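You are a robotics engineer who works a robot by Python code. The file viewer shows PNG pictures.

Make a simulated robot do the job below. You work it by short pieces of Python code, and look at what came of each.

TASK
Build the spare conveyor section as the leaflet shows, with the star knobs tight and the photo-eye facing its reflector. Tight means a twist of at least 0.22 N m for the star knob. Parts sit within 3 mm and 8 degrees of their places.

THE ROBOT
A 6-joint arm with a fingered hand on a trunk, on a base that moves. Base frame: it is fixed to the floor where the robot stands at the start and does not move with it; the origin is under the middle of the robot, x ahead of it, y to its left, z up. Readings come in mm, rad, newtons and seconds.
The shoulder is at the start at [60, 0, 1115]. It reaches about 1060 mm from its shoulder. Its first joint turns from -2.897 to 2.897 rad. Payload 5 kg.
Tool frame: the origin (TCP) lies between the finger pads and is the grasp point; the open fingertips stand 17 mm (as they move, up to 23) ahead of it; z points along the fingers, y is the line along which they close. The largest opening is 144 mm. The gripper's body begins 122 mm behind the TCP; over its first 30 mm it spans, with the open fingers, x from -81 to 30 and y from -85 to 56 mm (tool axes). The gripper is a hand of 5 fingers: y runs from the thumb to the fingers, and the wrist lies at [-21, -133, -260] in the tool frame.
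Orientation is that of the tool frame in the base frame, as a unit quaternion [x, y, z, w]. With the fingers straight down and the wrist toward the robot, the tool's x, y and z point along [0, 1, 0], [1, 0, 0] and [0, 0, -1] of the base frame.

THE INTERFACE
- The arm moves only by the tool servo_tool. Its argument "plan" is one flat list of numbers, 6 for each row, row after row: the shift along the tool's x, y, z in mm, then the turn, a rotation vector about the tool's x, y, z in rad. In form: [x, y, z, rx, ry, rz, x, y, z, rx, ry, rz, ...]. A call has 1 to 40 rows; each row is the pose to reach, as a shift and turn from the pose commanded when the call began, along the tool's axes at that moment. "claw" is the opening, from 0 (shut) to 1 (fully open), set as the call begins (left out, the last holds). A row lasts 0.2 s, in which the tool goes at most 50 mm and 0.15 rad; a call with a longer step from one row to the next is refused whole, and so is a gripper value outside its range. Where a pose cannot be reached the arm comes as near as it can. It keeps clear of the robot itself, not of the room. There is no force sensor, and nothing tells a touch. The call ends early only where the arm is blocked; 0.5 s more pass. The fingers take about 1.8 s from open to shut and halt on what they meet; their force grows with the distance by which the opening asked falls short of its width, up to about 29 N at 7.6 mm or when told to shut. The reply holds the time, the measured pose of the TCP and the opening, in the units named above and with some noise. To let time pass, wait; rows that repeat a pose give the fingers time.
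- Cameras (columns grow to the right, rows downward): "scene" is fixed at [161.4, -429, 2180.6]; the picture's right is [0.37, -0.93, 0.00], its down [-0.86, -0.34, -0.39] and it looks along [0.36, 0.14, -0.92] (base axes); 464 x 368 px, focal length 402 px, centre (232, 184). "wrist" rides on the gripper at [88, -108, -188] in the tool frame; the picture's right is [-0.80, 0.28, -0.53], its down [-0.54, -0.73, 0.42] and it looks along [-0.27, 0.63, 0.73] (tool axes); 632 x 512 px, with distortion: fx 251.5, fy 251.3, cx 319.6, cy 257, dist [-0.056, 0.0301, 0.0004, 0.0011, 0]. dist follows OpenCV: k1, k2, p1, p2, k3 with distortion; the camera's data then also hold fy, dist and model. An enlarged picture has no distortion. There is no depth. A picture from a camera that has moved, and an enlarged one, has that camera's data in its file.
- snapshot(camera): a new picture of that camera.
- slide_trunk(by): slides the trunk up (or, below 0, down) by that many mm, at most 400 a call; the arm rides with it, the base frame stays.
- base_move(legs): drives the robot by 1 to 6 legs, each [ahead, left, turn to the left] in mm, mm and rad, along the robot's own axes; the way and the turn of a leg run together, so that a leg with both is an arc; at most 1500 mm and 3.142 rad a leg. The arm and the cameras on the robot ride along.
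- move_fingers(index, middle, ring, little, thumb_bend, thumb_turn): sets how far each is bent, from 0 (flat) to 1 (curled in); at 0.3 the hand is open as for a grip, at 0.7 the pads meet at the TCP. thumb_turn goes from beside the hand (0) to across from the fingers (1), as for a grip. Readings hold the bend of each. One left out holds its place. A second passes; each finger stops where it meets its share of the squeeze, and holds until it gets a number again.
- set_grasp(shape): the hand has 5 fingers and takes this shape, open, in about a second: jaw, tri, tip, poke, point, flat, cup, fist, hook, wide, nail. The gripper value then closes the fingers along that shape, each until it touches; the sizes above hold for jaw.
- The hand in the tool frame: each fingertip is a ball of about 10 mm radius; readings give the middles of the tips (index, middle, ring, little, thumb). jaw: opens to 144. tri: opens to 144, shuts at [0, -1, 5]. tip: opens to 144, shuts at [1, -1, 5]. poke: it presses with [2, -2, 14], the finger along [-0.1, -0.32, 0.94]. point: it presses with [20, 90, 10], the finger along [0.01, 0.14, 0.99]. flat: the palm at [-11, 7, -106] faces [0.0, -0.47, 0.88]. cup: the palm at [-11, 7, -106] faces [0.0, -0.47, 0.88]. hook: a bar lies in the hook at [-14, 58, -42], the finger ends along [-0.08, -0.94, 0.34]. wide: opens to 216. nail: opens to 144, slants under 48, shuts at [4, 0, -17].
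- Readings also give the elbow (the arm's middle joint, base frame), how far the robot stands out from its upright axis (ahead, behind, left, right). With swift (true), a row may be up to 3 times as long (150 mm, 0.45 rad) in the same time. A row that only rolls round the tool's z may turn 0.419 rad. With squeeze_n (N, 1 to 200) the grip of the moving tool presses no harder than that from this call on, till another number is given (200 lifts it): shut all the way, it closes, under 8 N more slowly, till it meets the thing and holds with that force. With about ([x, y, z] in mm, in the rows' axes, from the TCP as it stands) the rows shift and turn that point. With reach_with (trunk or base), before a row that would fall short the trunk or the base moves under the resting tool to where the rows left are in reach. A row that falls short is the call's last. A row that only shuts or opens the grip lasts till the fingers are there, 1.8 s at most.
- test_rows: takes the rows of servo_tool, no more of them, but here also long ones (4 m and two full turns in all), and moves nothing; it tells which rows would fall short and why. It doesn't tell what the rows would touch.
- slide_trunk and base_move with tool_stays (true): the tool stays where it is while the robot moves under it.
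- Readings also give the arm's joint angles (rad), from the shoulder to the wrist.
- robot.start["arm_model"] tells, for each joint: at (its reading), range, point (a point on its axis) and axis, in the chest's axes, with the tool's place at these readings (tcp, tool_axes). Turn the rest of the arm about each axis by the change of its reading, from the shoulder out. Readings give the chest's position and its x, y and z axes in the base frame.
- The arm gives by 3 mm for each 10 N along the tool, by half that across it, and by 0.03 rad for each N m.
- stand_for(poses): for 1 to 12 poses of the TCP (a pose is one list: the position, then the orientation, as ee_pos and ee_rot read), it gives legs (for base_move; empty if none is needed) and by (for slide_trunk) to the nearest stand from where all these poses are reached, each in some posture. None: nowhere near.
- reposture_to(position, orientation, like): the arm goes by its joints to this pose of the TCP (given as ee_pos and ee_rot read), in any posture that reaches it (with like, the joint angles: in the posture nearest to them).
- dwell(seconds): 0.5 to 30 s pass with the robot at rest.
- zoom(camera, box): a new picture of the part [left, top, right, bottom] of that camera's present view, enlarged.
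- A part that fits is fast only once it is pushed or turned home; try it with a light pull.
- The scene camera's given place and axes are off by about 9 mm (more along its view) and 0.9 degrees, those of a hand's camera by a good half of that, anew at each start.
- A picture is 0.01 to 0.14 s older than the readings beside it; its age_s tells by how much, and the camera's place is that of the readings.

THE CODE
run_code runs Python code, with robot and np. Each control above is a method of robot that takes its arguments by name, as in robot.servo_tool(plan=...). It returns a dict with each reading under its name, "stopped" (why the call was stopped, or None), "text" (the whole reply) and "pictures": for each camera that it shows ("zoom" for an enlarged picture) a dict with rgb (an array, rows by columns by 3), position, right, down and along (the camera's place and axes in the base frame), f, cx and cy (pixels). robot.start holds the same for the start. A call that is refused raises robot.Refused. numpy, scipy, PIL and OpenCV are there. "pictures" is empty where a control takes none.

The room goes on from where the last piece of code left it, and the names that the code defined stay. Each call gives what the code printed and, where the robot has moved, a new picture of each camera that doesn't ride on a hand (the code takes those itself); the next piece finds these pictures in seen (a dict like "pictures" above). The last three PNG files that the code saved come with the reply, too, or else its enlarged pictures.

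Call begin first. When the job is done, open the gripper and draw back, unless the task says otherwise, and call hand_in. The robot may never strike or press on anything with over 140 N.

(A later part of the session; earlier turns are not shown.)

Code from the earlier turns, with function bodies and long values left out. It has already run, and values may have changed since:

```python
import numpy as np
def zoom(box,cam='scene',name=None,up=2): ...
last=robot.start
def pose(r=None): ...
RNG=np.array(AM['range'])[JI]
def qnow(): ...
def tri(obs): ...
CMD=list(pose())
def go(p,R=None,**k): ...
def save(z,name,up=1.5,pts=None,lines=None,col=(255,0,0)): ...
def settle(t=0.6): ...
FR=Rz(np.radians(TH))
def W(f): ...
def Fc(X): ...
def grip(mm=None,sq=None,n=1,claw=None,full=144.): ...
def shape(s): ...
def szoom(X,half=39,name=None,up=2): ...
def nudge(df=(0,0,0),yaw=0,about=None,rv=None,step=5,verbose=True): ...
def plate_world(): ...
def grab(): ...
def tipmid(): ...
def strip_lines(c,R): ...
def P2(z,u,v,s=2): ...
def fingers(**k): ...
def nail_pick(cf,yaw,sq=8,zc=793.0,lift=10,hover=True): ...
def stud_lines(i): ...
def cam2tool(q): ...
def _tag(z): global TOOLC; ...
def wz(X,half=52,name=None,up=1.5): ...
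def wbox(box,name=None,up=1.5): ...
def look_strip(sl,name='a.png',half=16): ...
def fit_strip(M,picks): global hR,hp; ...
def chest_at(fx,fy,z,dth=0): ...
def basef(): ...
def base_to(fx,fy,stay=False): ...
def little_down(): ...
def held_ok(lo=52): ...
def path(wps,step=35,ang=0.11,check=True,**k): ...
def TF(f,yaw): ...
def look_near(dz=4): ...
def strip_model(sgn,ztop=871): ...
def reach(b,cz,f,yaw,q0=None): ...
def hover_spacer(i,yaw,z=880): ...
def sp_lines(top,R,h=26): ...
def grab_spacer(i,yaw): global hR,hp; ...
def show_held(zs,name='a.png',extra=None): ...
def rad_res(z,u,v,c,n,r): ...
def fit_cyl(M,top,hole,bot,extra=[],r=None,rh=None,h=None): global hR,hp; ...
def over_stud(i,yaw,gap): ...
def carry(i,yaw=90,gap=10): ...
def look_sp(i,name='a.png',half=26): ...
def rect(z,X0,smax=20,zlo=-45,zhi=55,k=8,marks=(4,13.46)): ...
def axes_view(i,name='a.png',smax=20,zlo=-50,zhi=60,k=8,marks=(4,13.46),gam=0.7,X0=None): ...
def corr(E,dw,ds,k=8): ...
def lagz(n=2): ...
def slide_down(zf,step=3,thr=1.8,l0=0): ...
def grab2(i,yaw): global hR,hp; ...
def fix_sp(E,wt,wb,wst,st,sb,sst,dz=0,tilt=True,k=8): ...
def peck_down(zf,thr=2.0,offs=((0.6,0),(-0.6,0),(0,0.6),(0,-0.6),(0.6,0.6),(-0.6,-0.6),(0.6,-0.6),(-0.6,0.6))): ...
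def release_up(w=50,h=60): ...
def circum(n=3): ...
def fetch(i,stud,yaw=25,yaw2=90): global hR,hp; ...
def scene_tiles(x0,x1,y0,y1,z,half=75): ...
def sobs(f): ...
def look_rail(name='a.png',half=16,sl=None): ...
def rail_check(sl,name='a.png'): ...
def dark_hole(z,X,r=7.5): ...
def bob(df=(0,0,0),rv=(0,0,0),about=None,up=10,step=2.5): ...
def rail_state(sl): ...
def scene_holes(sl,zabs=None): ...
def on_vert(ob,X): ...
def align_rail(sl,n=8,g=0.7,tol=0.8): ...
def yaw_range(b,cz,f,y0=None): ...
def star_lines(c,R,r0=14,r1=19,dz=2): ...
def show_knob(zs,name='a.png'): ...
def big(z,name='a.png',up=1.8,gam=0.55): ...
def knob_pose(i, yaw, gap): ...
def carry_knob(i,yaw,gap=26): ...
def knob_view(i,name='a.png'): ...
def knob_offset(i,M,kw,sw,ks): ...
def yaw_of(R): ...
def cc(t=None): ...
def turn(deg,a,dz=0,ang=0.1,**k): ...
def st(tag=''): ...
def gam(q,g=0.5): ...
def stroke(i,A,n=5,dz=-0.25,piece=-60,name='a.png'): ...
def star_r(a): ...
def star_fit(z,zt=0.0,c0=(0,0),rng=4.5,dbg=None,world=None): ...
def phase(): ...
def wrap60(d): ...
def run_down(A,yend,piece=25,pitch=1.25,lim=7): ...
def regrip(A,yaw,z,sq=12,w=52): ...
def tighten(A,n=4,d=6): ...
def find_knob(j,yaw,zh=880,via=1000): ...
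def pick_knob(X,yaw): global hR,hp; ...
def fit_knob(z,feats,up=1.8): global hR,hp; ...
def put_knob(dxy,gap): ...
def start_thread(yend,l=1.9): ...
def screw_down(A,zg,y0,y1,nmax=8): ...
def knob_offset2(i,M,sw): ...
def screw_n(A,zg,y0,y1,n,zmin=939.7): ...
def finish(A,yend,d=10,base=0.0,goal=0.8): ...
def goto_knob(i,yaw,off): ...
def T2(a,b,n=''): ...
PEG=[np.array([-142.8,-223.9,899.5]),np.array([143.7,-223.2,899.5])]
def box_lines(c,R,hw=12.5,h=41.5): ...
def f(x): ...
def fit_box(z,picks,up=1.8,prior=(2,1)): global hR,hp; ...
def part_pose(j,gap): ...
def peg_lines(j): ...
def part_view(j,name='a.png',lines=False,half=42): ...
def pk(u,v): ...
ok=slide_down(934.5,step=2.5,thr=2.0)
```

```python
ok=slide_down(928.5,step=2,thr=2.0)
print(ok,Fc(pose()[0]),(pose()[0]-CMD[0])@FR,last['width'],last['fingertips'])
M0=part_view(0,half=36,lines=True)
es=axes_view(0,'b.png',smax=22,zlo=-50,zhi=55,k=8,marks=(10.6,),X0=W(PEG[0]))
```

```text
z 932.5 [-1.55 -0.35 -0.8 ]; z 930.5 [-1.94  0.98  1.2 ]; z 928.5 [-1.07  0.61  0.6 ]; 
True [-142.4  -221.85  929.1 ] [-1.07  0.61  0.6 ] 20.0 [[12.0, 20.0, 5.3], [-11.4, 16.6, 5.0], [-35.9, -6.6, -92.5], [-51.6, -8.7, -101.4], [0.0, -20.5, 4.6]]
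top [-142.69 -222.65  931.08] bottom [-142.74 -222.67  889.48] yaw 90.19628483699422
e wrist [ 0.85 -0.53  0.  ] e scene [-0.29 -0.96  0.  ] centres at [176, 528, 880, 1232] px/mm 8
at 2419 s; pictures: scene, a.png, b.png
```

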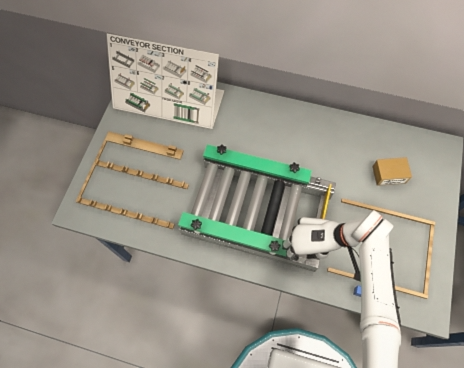

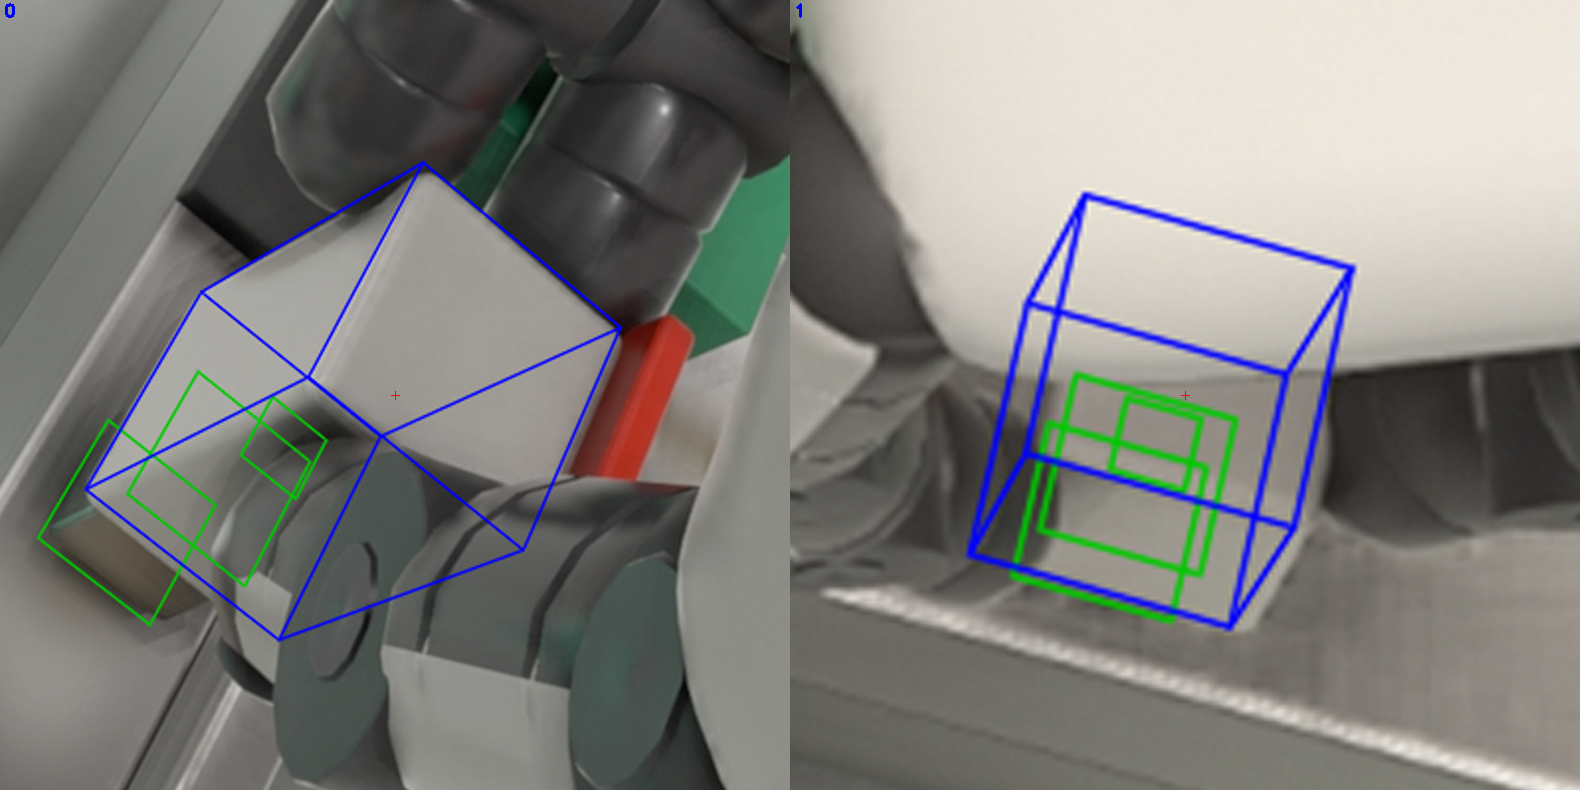

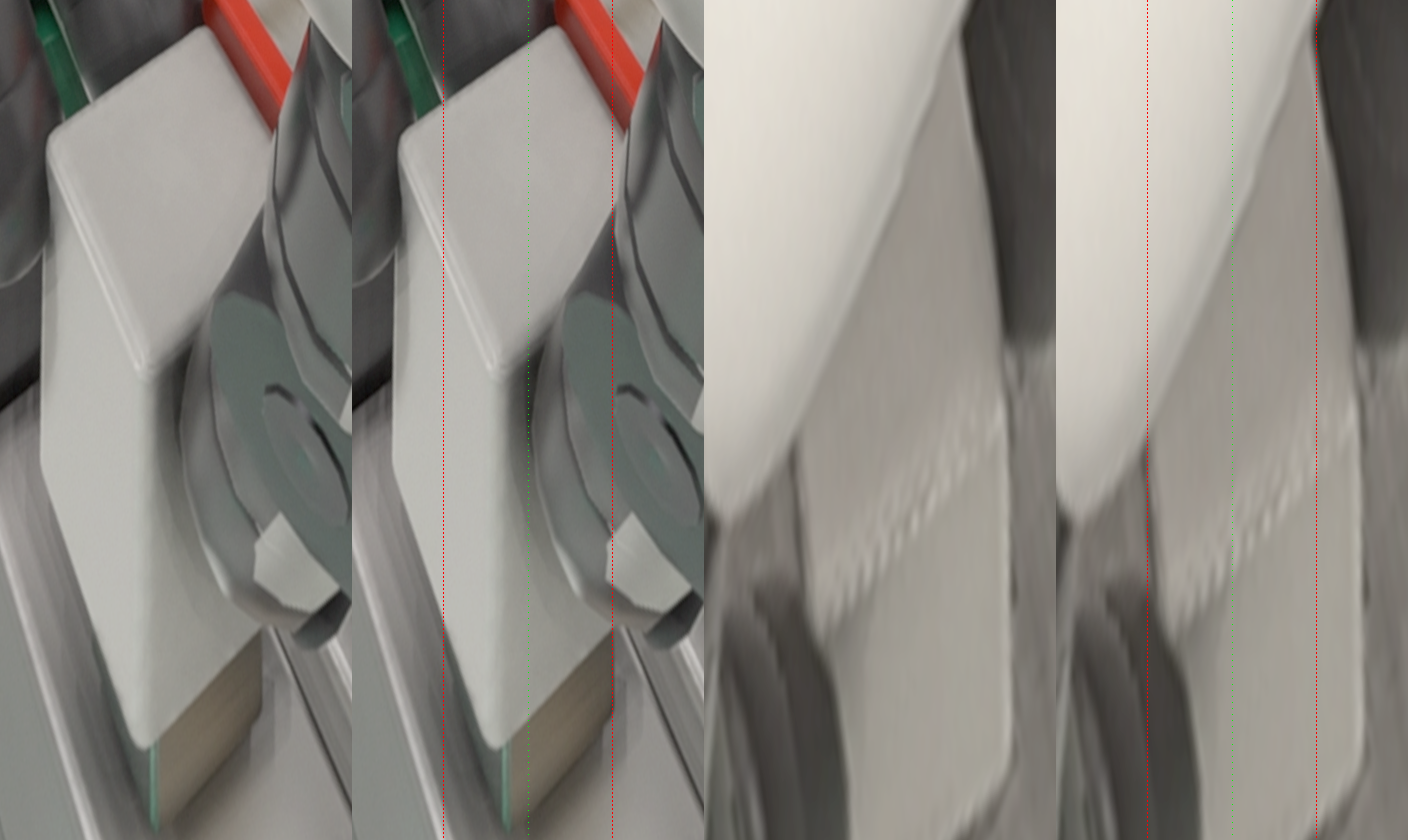

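```python
for k in range(3):
    nudge([0,0,-1.5],step=3,verbose=False); print(CMD[0][2],lagz(3),last['width'],last['fingertips'])
M0=part_view(0,half=36,lines=True)
es=axes_view(0,'b.png',smax=22,zlo=-50,zhi=55,k=8,marks=(10.6,),X0=W(PEG[0]))
```

```text
927.0 [-1.38  0.54  1.7 ] 20.2 [[12.0, 20.0, 5.3], [-11.4, 16.6, 5.0], [-35.9, -6.6, -92.5], [-51.6, -8.7, -101.4], [0.0, -20.5, 4.6]]
925.5 [-0.99  0.4   3.5 ] 20.3 [[13.6, 20.5, 4.4], [-11.4, 16.6, 5.0], [-35.9, -6.6, -92.5], [-51.6, -8.7, -101.4], [0.0, -20.5, 4.6]]
924.0 [-1.1   0.25  4.7 ] 20.6 [[12.3, 19.7, 5.2], [-13.3, 18.2, 5.4], [-35.9, -6.6, -92.5], [-51.6, -8.7, -101.4], [0.0, -20.5, 4.6]]
top [-141.43 -223.07  930.48] bottom [-141.36 -223.02  888.88] yaw 90.24414002905006
e wrist [ 0.85 -0.53  0.  ] e scene [-0.29 -0.96  0.  ] centres at [176, 528, 880, 1232] px/mm 8
at 2425 s; pictures: scene, a.png, b.png
```

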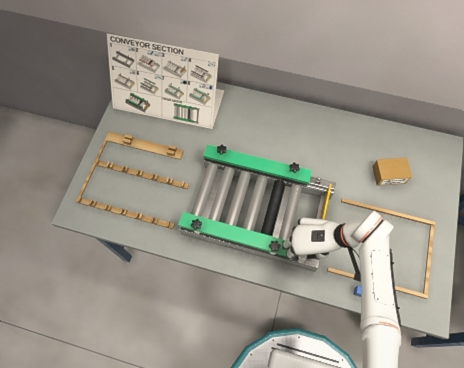

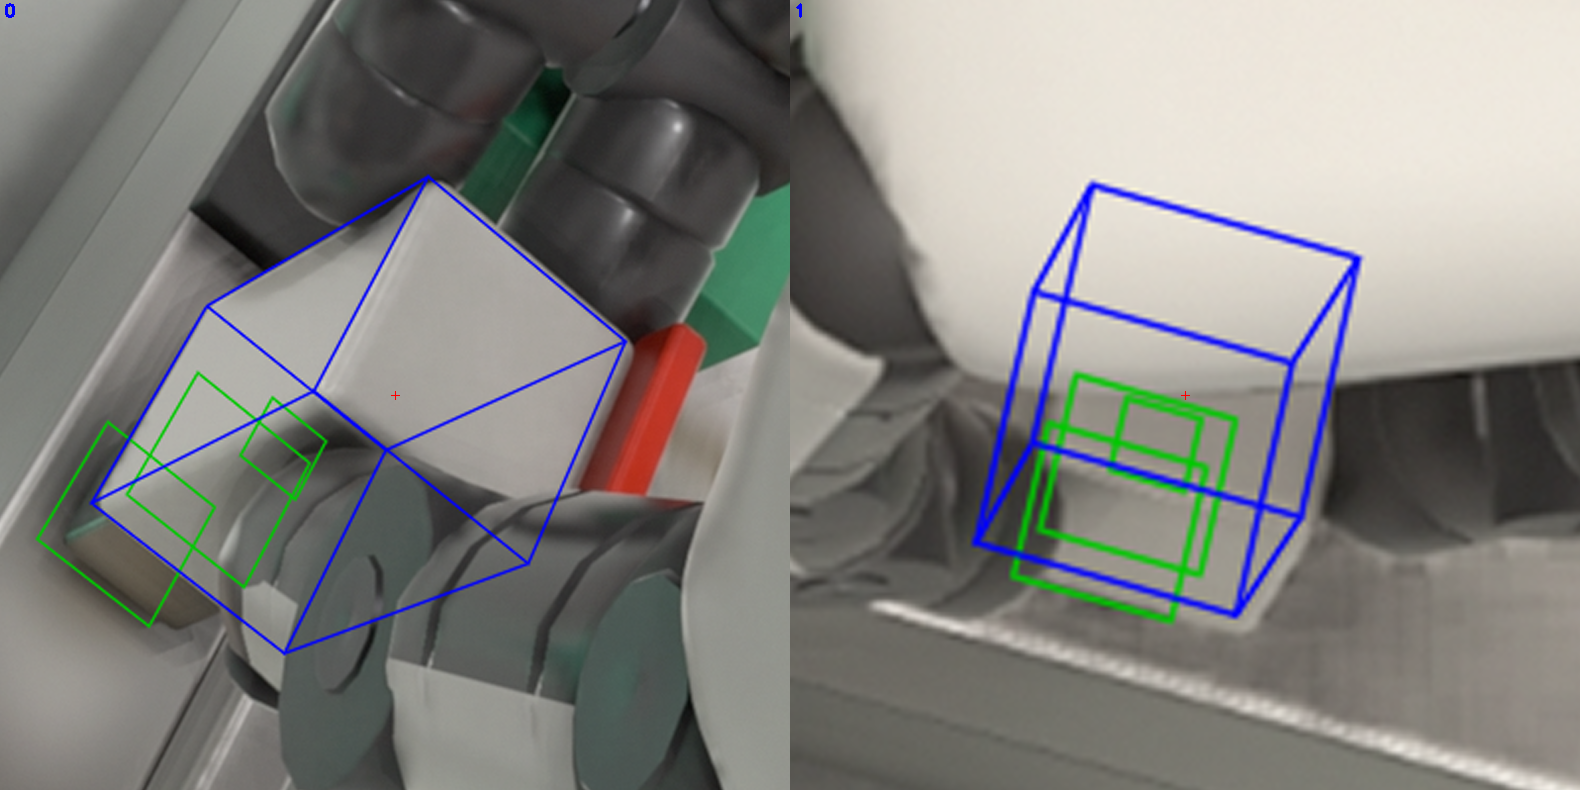

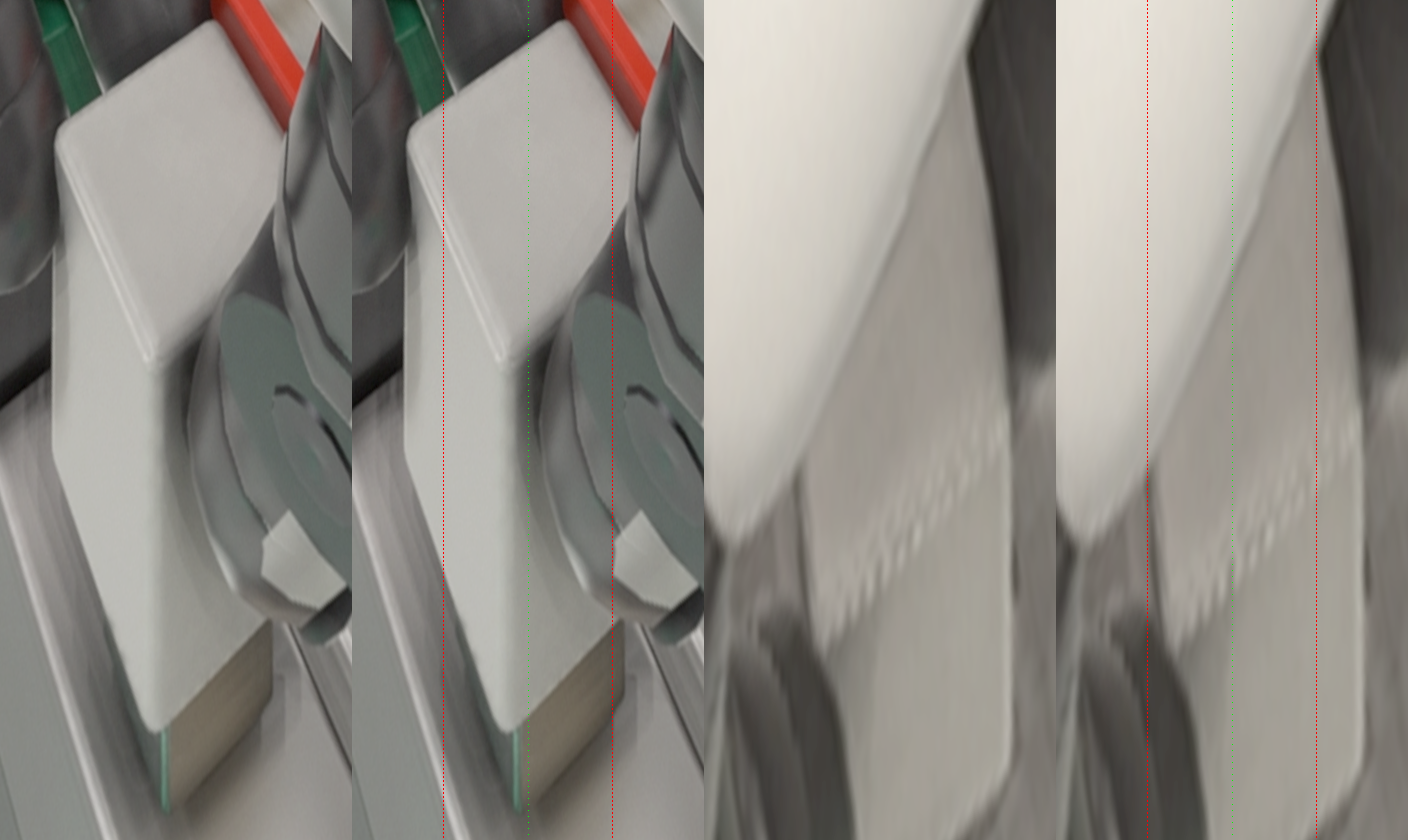

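```python
for dz in (4.5,1.2,1.2):
    nudge([0,0,dz],step=2,verbose=False); print(CMD[0][2],lagz(4),last['width'])
es=axes_view(0,'b.png',smax=22,zlo=-50,zhi=55,k=8,marks=(10.6,),X0=W(PEG[0]))
```

```text
928.5 [-1.13 -0.14  1.55] 20.2
929.7 [-1.36 -0.17  0.7 ] 19.9
930.9000000000001 [-1.65 -0.24 -2.  ] 19.9
e wrist [ 0.85 -0.52  0.  ] e scene [-0.29 -0.96  0.  ] centres at [176, 528, 880, 1232] px/mm 8
at 2433 s; pictures: scene, b.png
```

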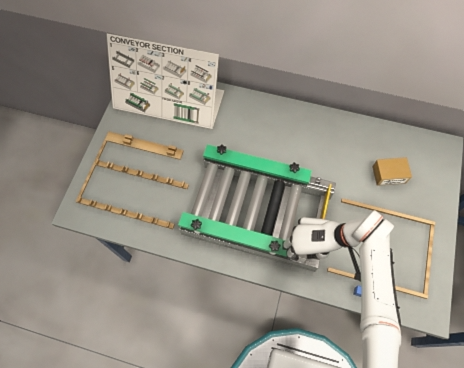

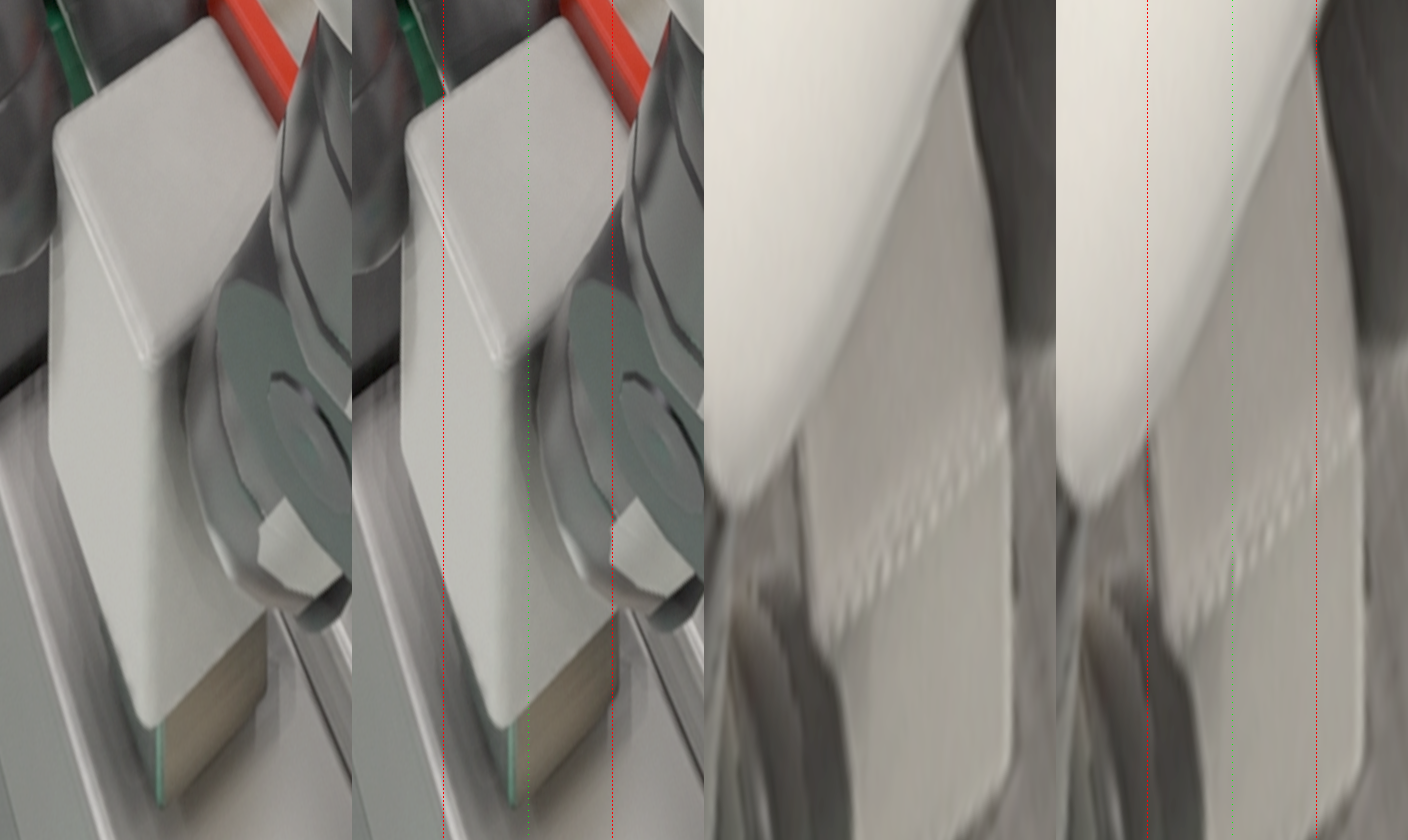

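```python
nudge([0,0,2],step=2,verbose=False); print(CMD[0][2],lagz(5),last['width'])
es=axes_view(0,'b.png',smax=22,zlo=-50,zhi=55,k=8,marks=(10.6,),X0=W(PEG[0]))
```

```text
932.9000000000001 [0.41 0.39 0.3 ] 19.9
e wrist [ 0.86 -0.52  0.  ] e scene [-0.29 -0.96  0.  ] centres at [176, 528, 880, 1232] px/mm 8
at 2437 s; pictures: scene, b.png
```

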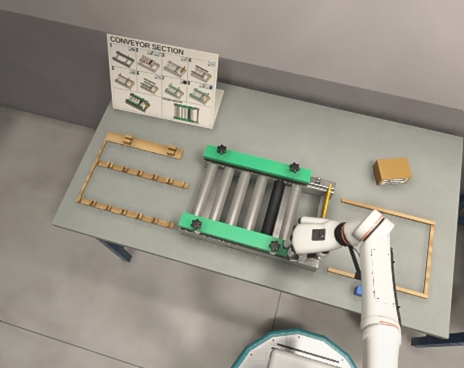

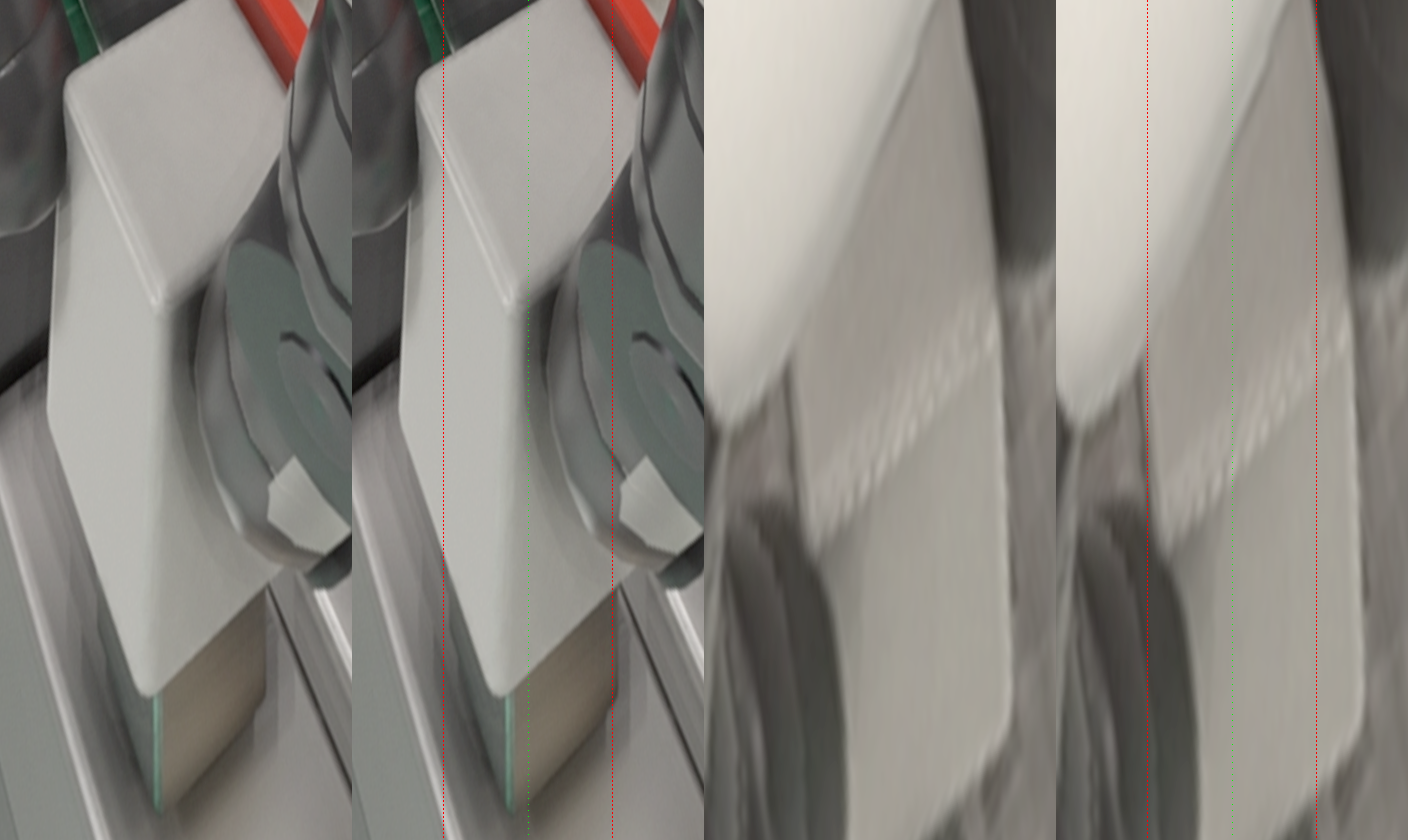

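```python
nudge([-0.6,0,0],verbose=False)
for dz in (-3,-2.5,-2,-2):
    nudge([0,0,dz],step=2,verbose=False); print(CMD[0][2],lagz(3),last['width'])
es=axes_view(0,'b.png',smax=22,zlo=-50,zhi=55,k=8,marks=(10.6,),X0=W(PEG[0]))
```

```text
929.9000000000001 [ 0.27 -0.15  1.  ] 20.8
927.4000000000001 [ 0.77 -0.09  2.3 ] 21.5
925.4000000000001 [0.82 0.04 4.  ] 21.0
923.4000000000001 [-0.75 -0.37  5.8 ] 21.1
e wrist [ 0.85 -0.52  0.  ] e scene [-0.29 -0.96  0.  ] centres at [176, 528, 880, 1232] px/mm 8
at 2447 s; pictures: scene, b.png
```

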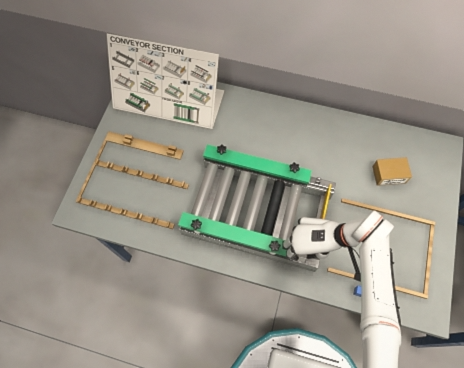

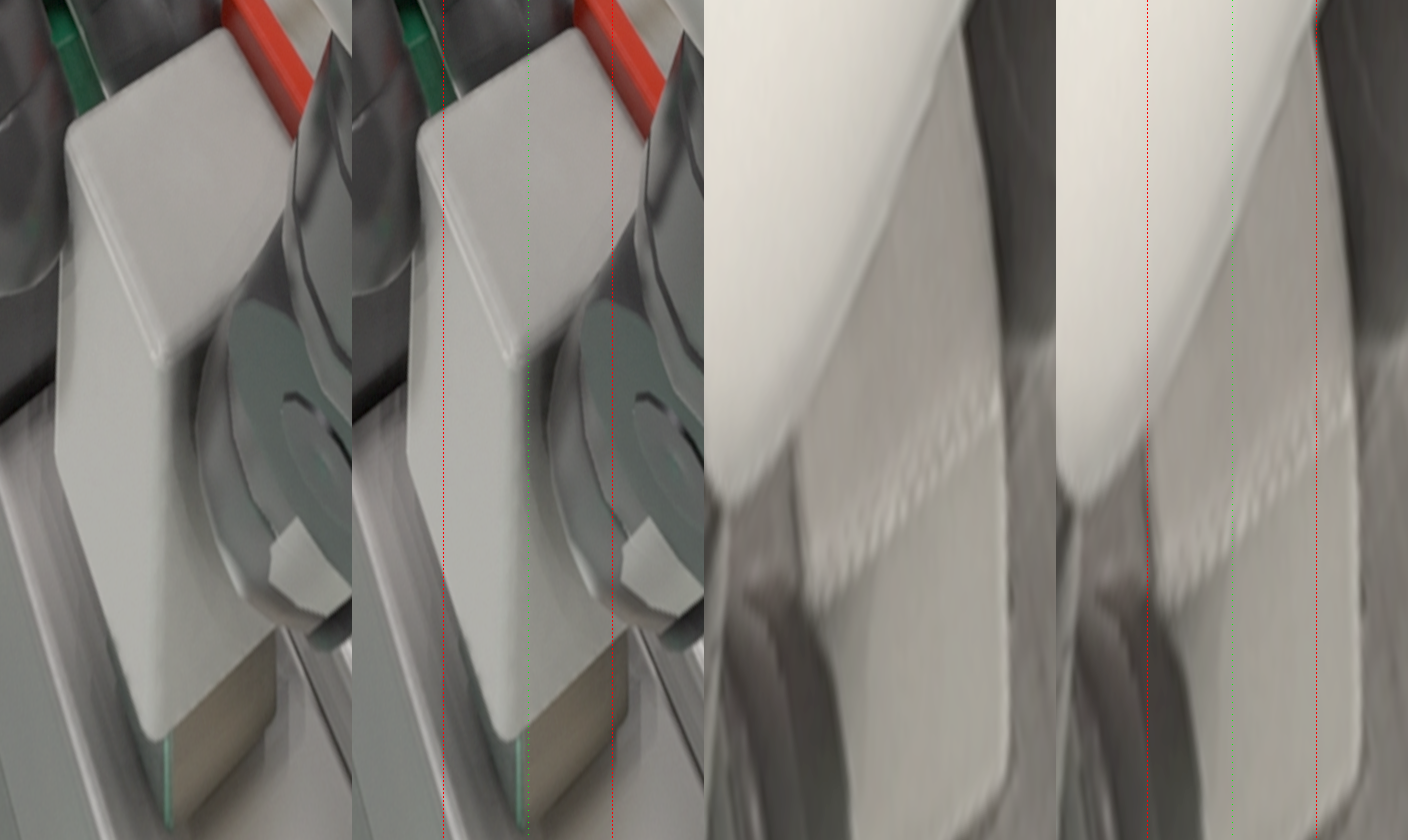

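```python
nudge([0,0,5.3],step=3,verbose=False); print(lagz(2))
grip(30,n=4)
nudge([0,0,12],step=3); 
grip(44,n=3)
nudge([0,0,25],step=8)
M0=part_view(0,half=42)
es=axes_view(0,'b.png',smax=22,zlo=-50,zhi=55,k=8,marks=(10.6,),X0=W(PEG[0]))
```

```text
[ 0.69  0.11 -0.8 ]
grip w 28.9 tips [[11.8, 24.6, 6.5], [-12.8, 21.6, 3.7], [-36.1, -10.0, -78.9], [-51.8, -12.6, -89.6], [0.3, -26.2, 3.8]] bend [0.62, 0.64, 0.95, 0.97, 0.62, 1.0]
moved [-0.24  0.72 12.1 ] [0.11 0.   0.  ] at [-141.39 -222.94  940.2 ] lag [ 0.54 -0.48 -0.5 ] w 29.1
grip w 42.0 tips [[12.2, 32.1, 5.9], [-12.1, 32.1, 4.9], [-35.2, -10.2, -77.6], [-51.2, -11.6, -87.3], [-0.2, -32.5, 3.7]] bend [0.58, 0.58, 0.95, 0.96, 0.58, 1.0]
moved [-0.24  0.72 25.3 ] [0. 0. 0.] at [-141.63 -222.21  965.5 ] lag [ 0.3   0.25 -0.2 ] w 42.0
top [-141.28 -221.75  965.68] bottom [-141.29 -221.69  924.08] yaw 90.23923946800993
e wrist [ 0.85 -0.53  0.  ] e scene [-0.29 -0.96  0.  ] centres at [176, 528, 880, 1232] px/mm 8
at 2455 s; pictures: scene, a.png, b.png
```

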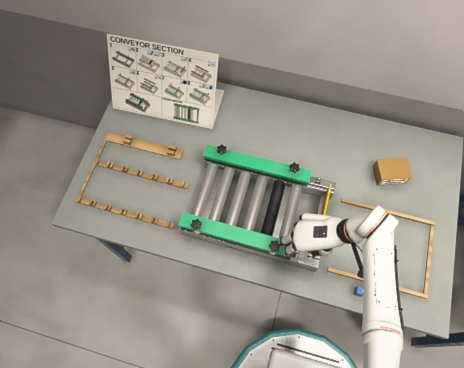

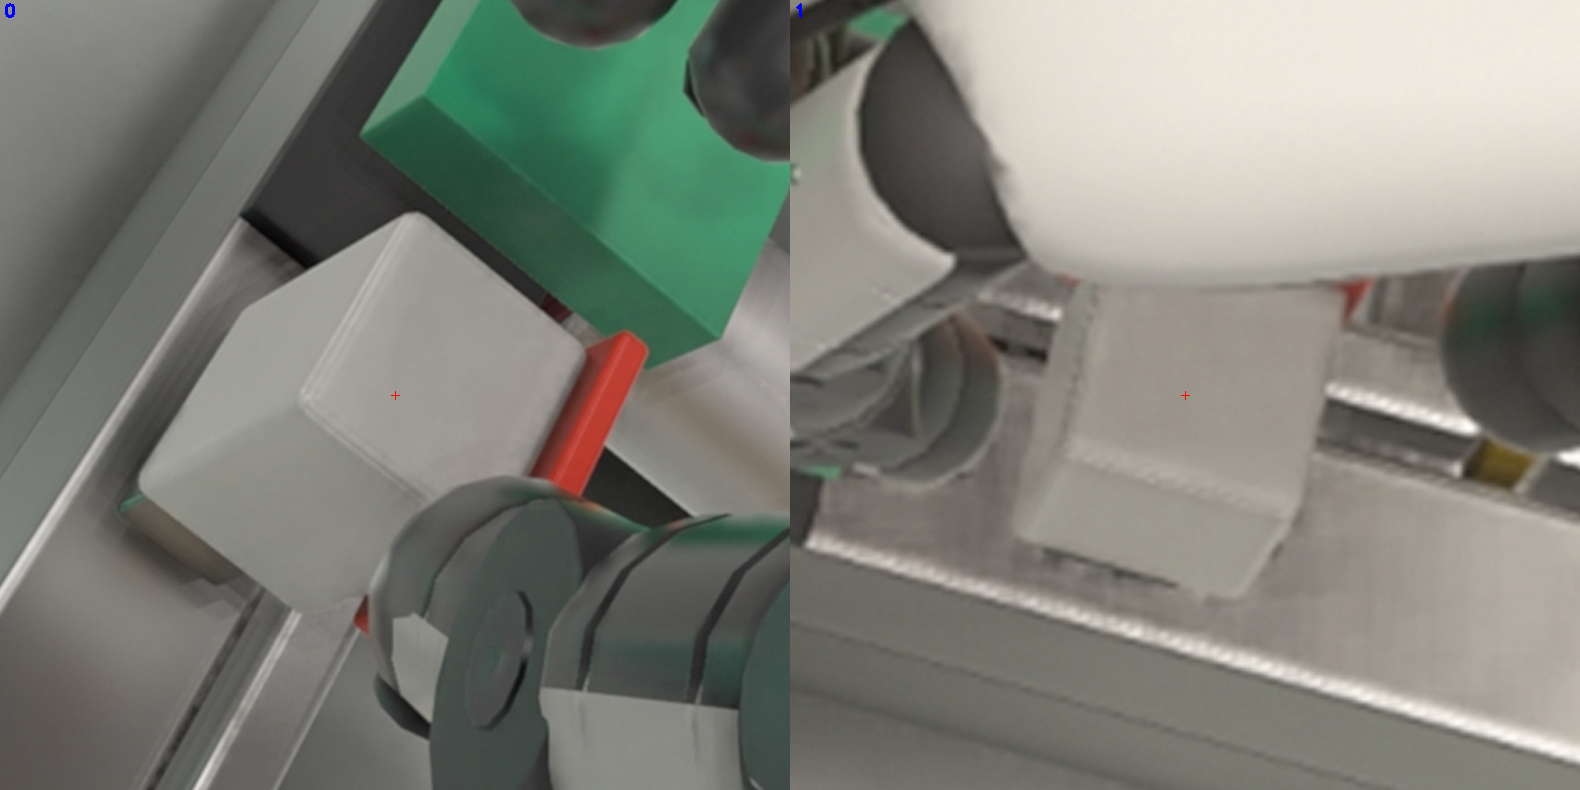

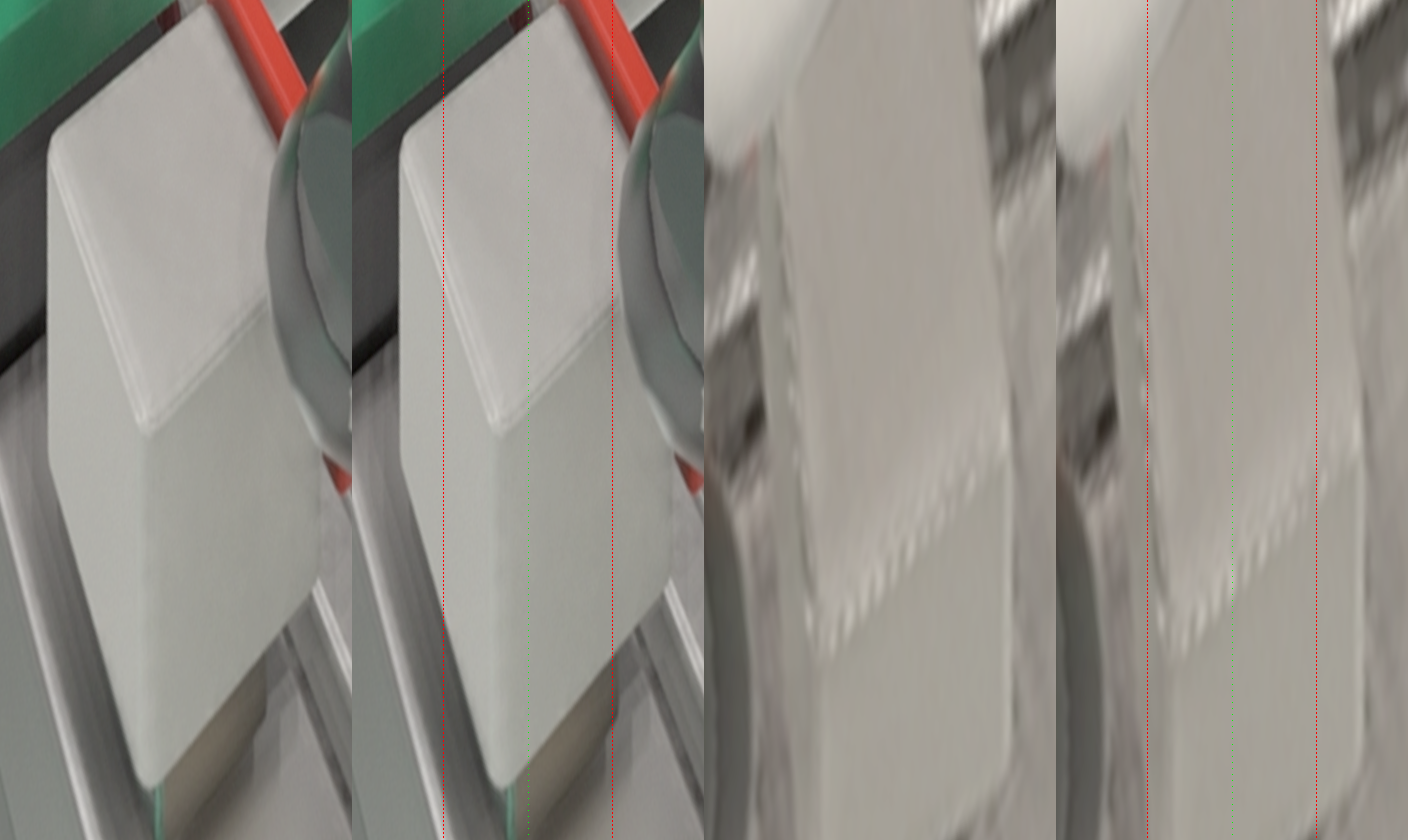

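```python
for nm,a,b in [('part top --',(302,402),(1290,512)),('part top -+',(413,213),(1068,447)),('part bot --',(138,482),(1240,597)),('part bot -+',(243,310),(1015,533))]:
    X,r=tri([pk(*a),pk(*b)]); print(nm,Fc(X),r)
nudge([0,0,50],step=25)
r=shape('poke'); print(r['fingertips'],r['width'])
z=wz(W(PEG[0])+[0,0,40],70,'a.png')
```

```text
part top -- [-154.61 -236.39  930.44] [0.18 0.18]
part top -+ [-154.71 -212.48  931.33] [0.03 0.03]
part bot -- [-155.15 -236.67  891.77] [0.27 0.27]
part bot -+ [-154.8  -212.    889.94] [0.1 0.1]
moved [-2.16  0.58 50.3 ] [ 0.    0.   -0.11] at [-143.79 -221.63 1015.8 ] lag [-1.86  0.83  0.1 ] w 42.0
poke 0.0 [[3.7, 6.9, 6.2], [-11.6, -5.0, -64.3], [-35.2, -10.1, -70.3], [-54.5, -13.2, -83.5], [12.5, 0.6, -55.7]] [0.69, 0.92, 0.92, 0.94, 1.0, 0.96]
[[3.7, 6.9, 6.2], [-11.6, -5.0, -64.3], [-35.2, -10.1, -70.3], [-54.5, -13.2, -83.5], [12.5, 0.6, -55.7]] 0.0
at 2458 s; pictures: scene, a.png
```

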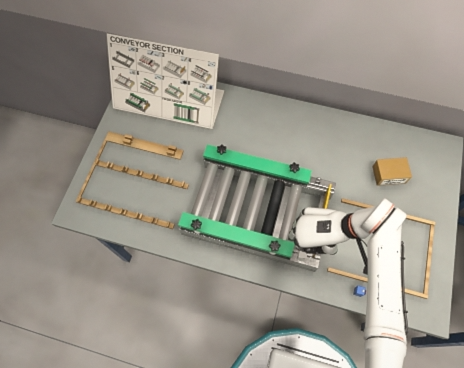

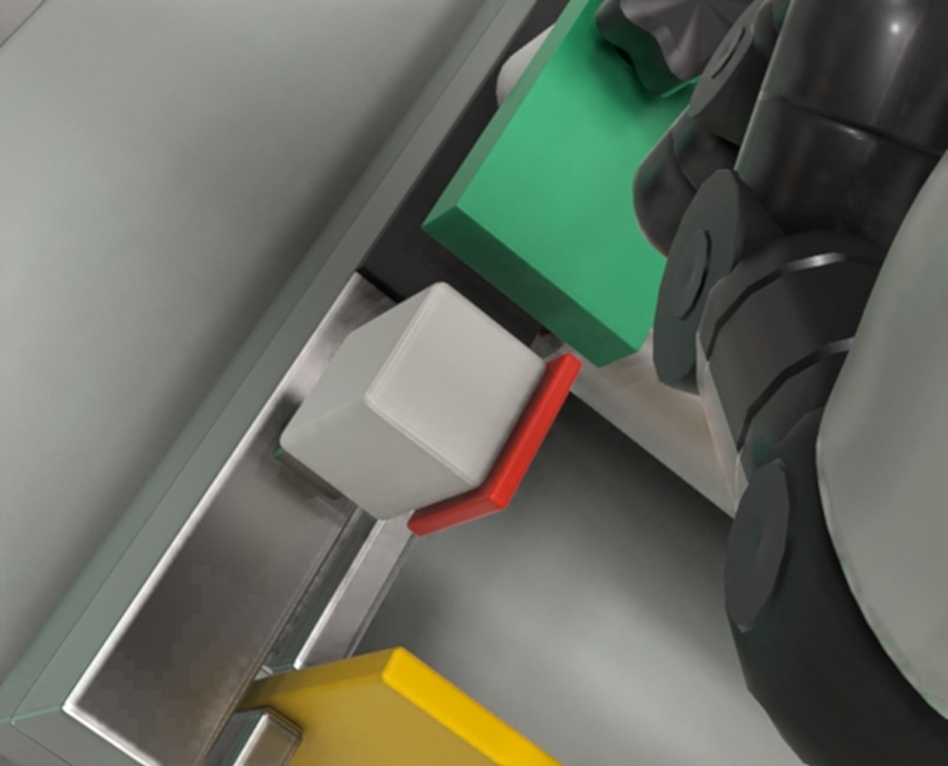

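```python
settle(0.6); tipv=np.array(last['fingertips'][0]); print(tipv)
Rr=CMD[1]
tgt=W([-142.2,-223.3,931+10+8])-Rr@tipv
go(tgt+[0,0,15],Rr,step=20,verbose=False); go(tgt,Rr,step=5,verbose=False); settle(0.5)
p,R_=pose(); print('tip',Fc(p+R_@np.array(last['fingertips'][0])))
for k in range(6):
    nudge([0,0,-2.7],step=3,verbose=False); p,R_=pose(); l=(p-CMD[0])@FR
    print(round(CMD[0][2],1),l,'tip',Fc(p+R_@np.array(last['fingertips'][0])),last['fingertips'][0])
    if l[2]>7: break
M0=part_view(0,half=42)
```

```text
[ 4.4 -0.9  3.8]
tip [-140.78 -223.51  948.63]
950.2 [-1.11  0.71 -0.07] tip [-142.44 -222.97  946.43] [3.6, -1.4, 3.6]
947.5 [ 0.05  0.11 -0.57] tip [-140.98 -222.89  942.55] [3.2, -0.8, 4.3]
944.8 [ 0.75 -1.05  3.53] tip [-139.77 -223.36  944.16] [2.6, -0.2, 4.1]
942.1 [ 0.75 -1.05  6.03] tip [-139.78 -223.36  943.97] [2.6, -0.2, 4.1]
939.4 [-0.44  1.46  8.33] tip [-141.61 -221.95  943.63] [3.4, -1.2, 4.0]
top [-136.42 -221.07  948.3 ] bottom [-136.44 -220.79  906.7 ] yaw 90.09745112840484
at 2467 s; pictures: scene, a.png
```

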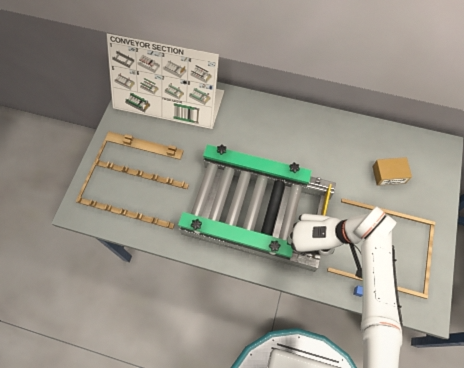

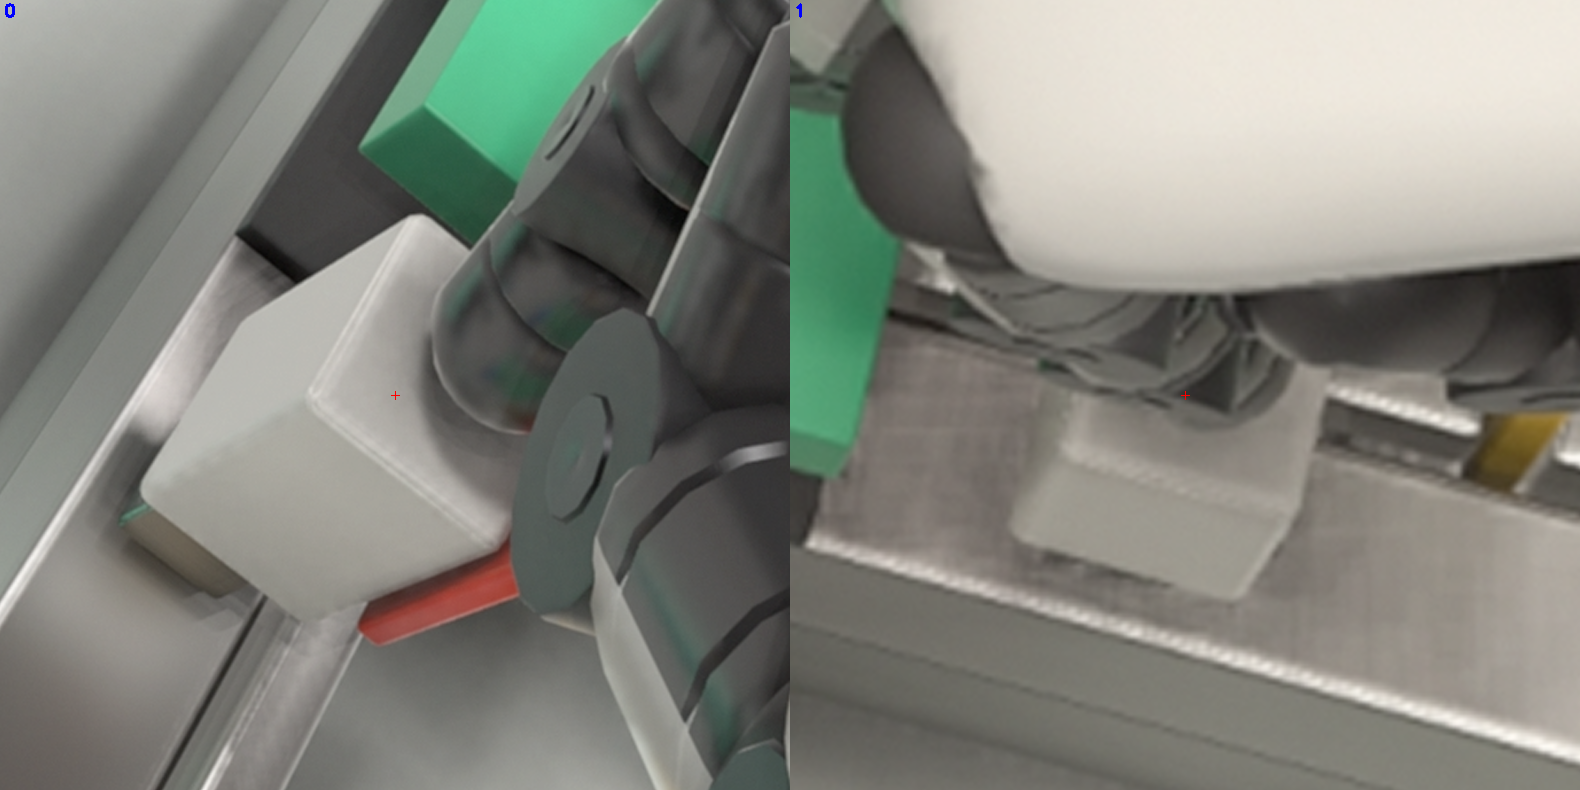

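```python
nudge([0,0,12],step=4,verbose=False); nudge([0,0,75],step=30)
shape('tri'); grip(42,sq=10,n=3)
print(basef(),qnow(),last.keys())
z=zoom([150,70,225,135],cam='scene'); save(z,'a.png',2.2)
z=szoom(W([-183,-436.5,825]),28,'b.png')
```

```text
moved [-1.42  1.02 73.5 ] [0. 0. 0.] at [-139.42 -220.99 1024.1 ] lag [-1.4   0.84 -2.27] w 0.0
tri 136.5 [[11.3, 77.2, 6.3], [-12.8, 77.0, 6.5], [-34.2, -10.5, -79.3], [-52.3, -12.3, -87.0], [1.8, -80.3, 4.2]] [0.32, 0.33, 0.95, 0.96, 0.32, 0.98]
grip w 43.1 tips [[12.2, 30.7, 5.8], [-11.5, 30.7, 5.0], [-34.3, -10.4, -77.7], [-52.3, -12.3, -87.0], [0.1, -31.8, 4.3]] bend [0.58, 0.59, 0.95, 0.96, 0.58, 1.0]
[-605.1  -397.14] [-0.07 -0.01  1.74  0.12  1.77 -2.29] dict_keys(['stopped', 'text', 't', 'ee_pos', 'ee_rot', 'width', 'shape', 'bend', 'fingertips', 'joint angles', 'elbow', "joints allow a turn about the tool's z of", 'trunk travel left (down, up)', 'robot x, y, heading', 'stands out', 'chest position', 'chest axes', 'pictures'])
at 2474 s; pictures: scene, a.png, b.png
```

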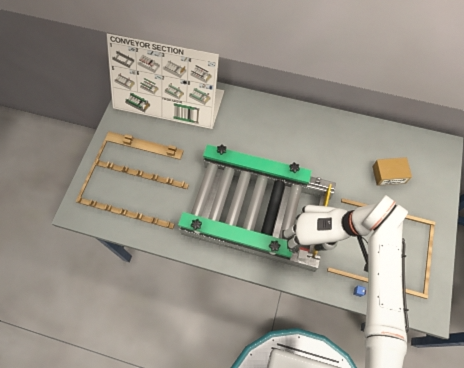

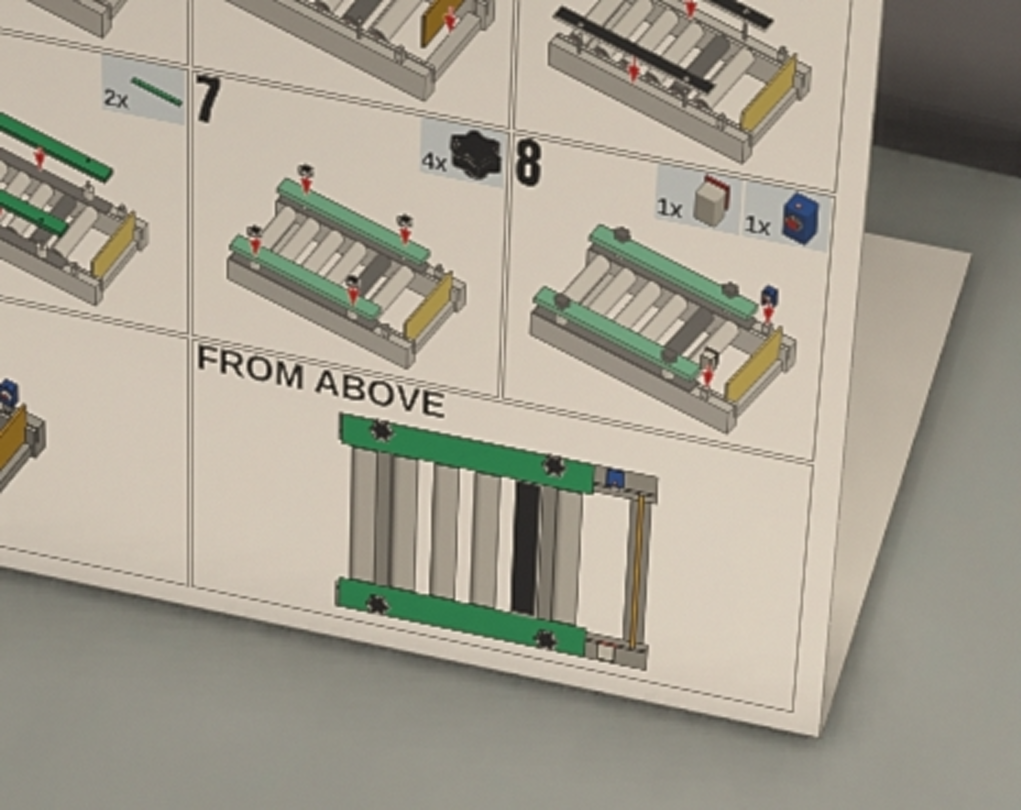

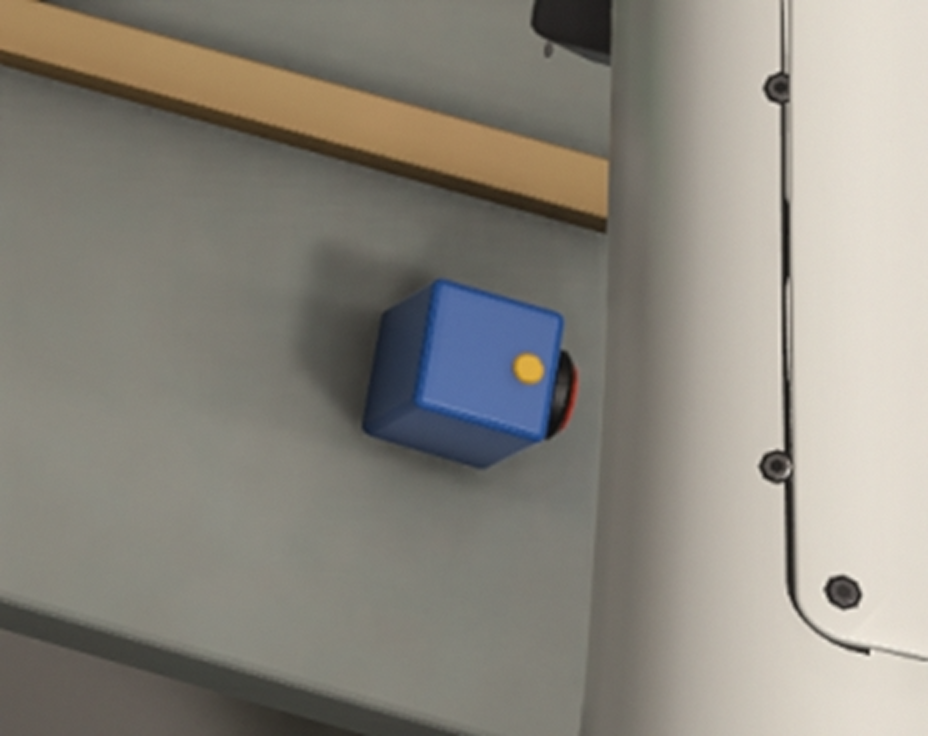

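```python
print(RNG, last['chest position'], last['trunk travel left (down, up)'])
for b in [(-720,-440),(-660,-440),(-605,-397)]:
    print(b,'pick',yaw_range(b,958,[-183,-436.5,840]),'high',yaw_range(b,958,[-183,-436.5,1000]))
for b in [(-497,-400),(-497,-300),(-497,-131),(-550,-400),(-497,0)]:
    print(b,'place',yaw_range(b,958,[143.7,-223.2,928]),yaw_range(b,958,[143.7,-223.2,1000]))
```

```text
[[-2.86  2.86]
 [-1.47  2.06]
 [ 0.03  2.57]
 [-2.86  2.86]
 [-2.86  2.86]
 [-3.    3.  ]] [51.2, -719.6, 957.7] [-367.0, 223.0]
(-720, -440) pick ([116, 4], 0, np.float64(0.35)) high ([112, -148], 0, np.float64(0.83))
(-660, -440) pick ([112, 4], 0, np.float64(0.38)) high ([108, -168], 0, np.float64(0.88))
(-605, -397) pick ([106, 26], -6, np.float64(0.81)) high ([102, -234], -6, np.float64(0.96))
(-497, -400) place ([129, -119], 17, np.float64(0.63)) ([125, -103], 17, np.float64(0.83))
(-497, -300) place ([120, -136], 8, np.float64(0.62)) ([116, -116], 8, np.float64(0.82))
(-497, -131) place ([103, -149], -9, np.float64(0.62)) ([99, -133], -9, np.float64(0.82))
(-550, -400) place ([124, -104], 16, np.float64(0.67)) ([112, -92], 16, np.float64(0.87))
(-497, 0) place ([91, -153], -21, np.float64(0.64)) ([83, -137], -21, np.float64(0.84))
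at 2474 s; pictures: none, as the robot has not moved
```

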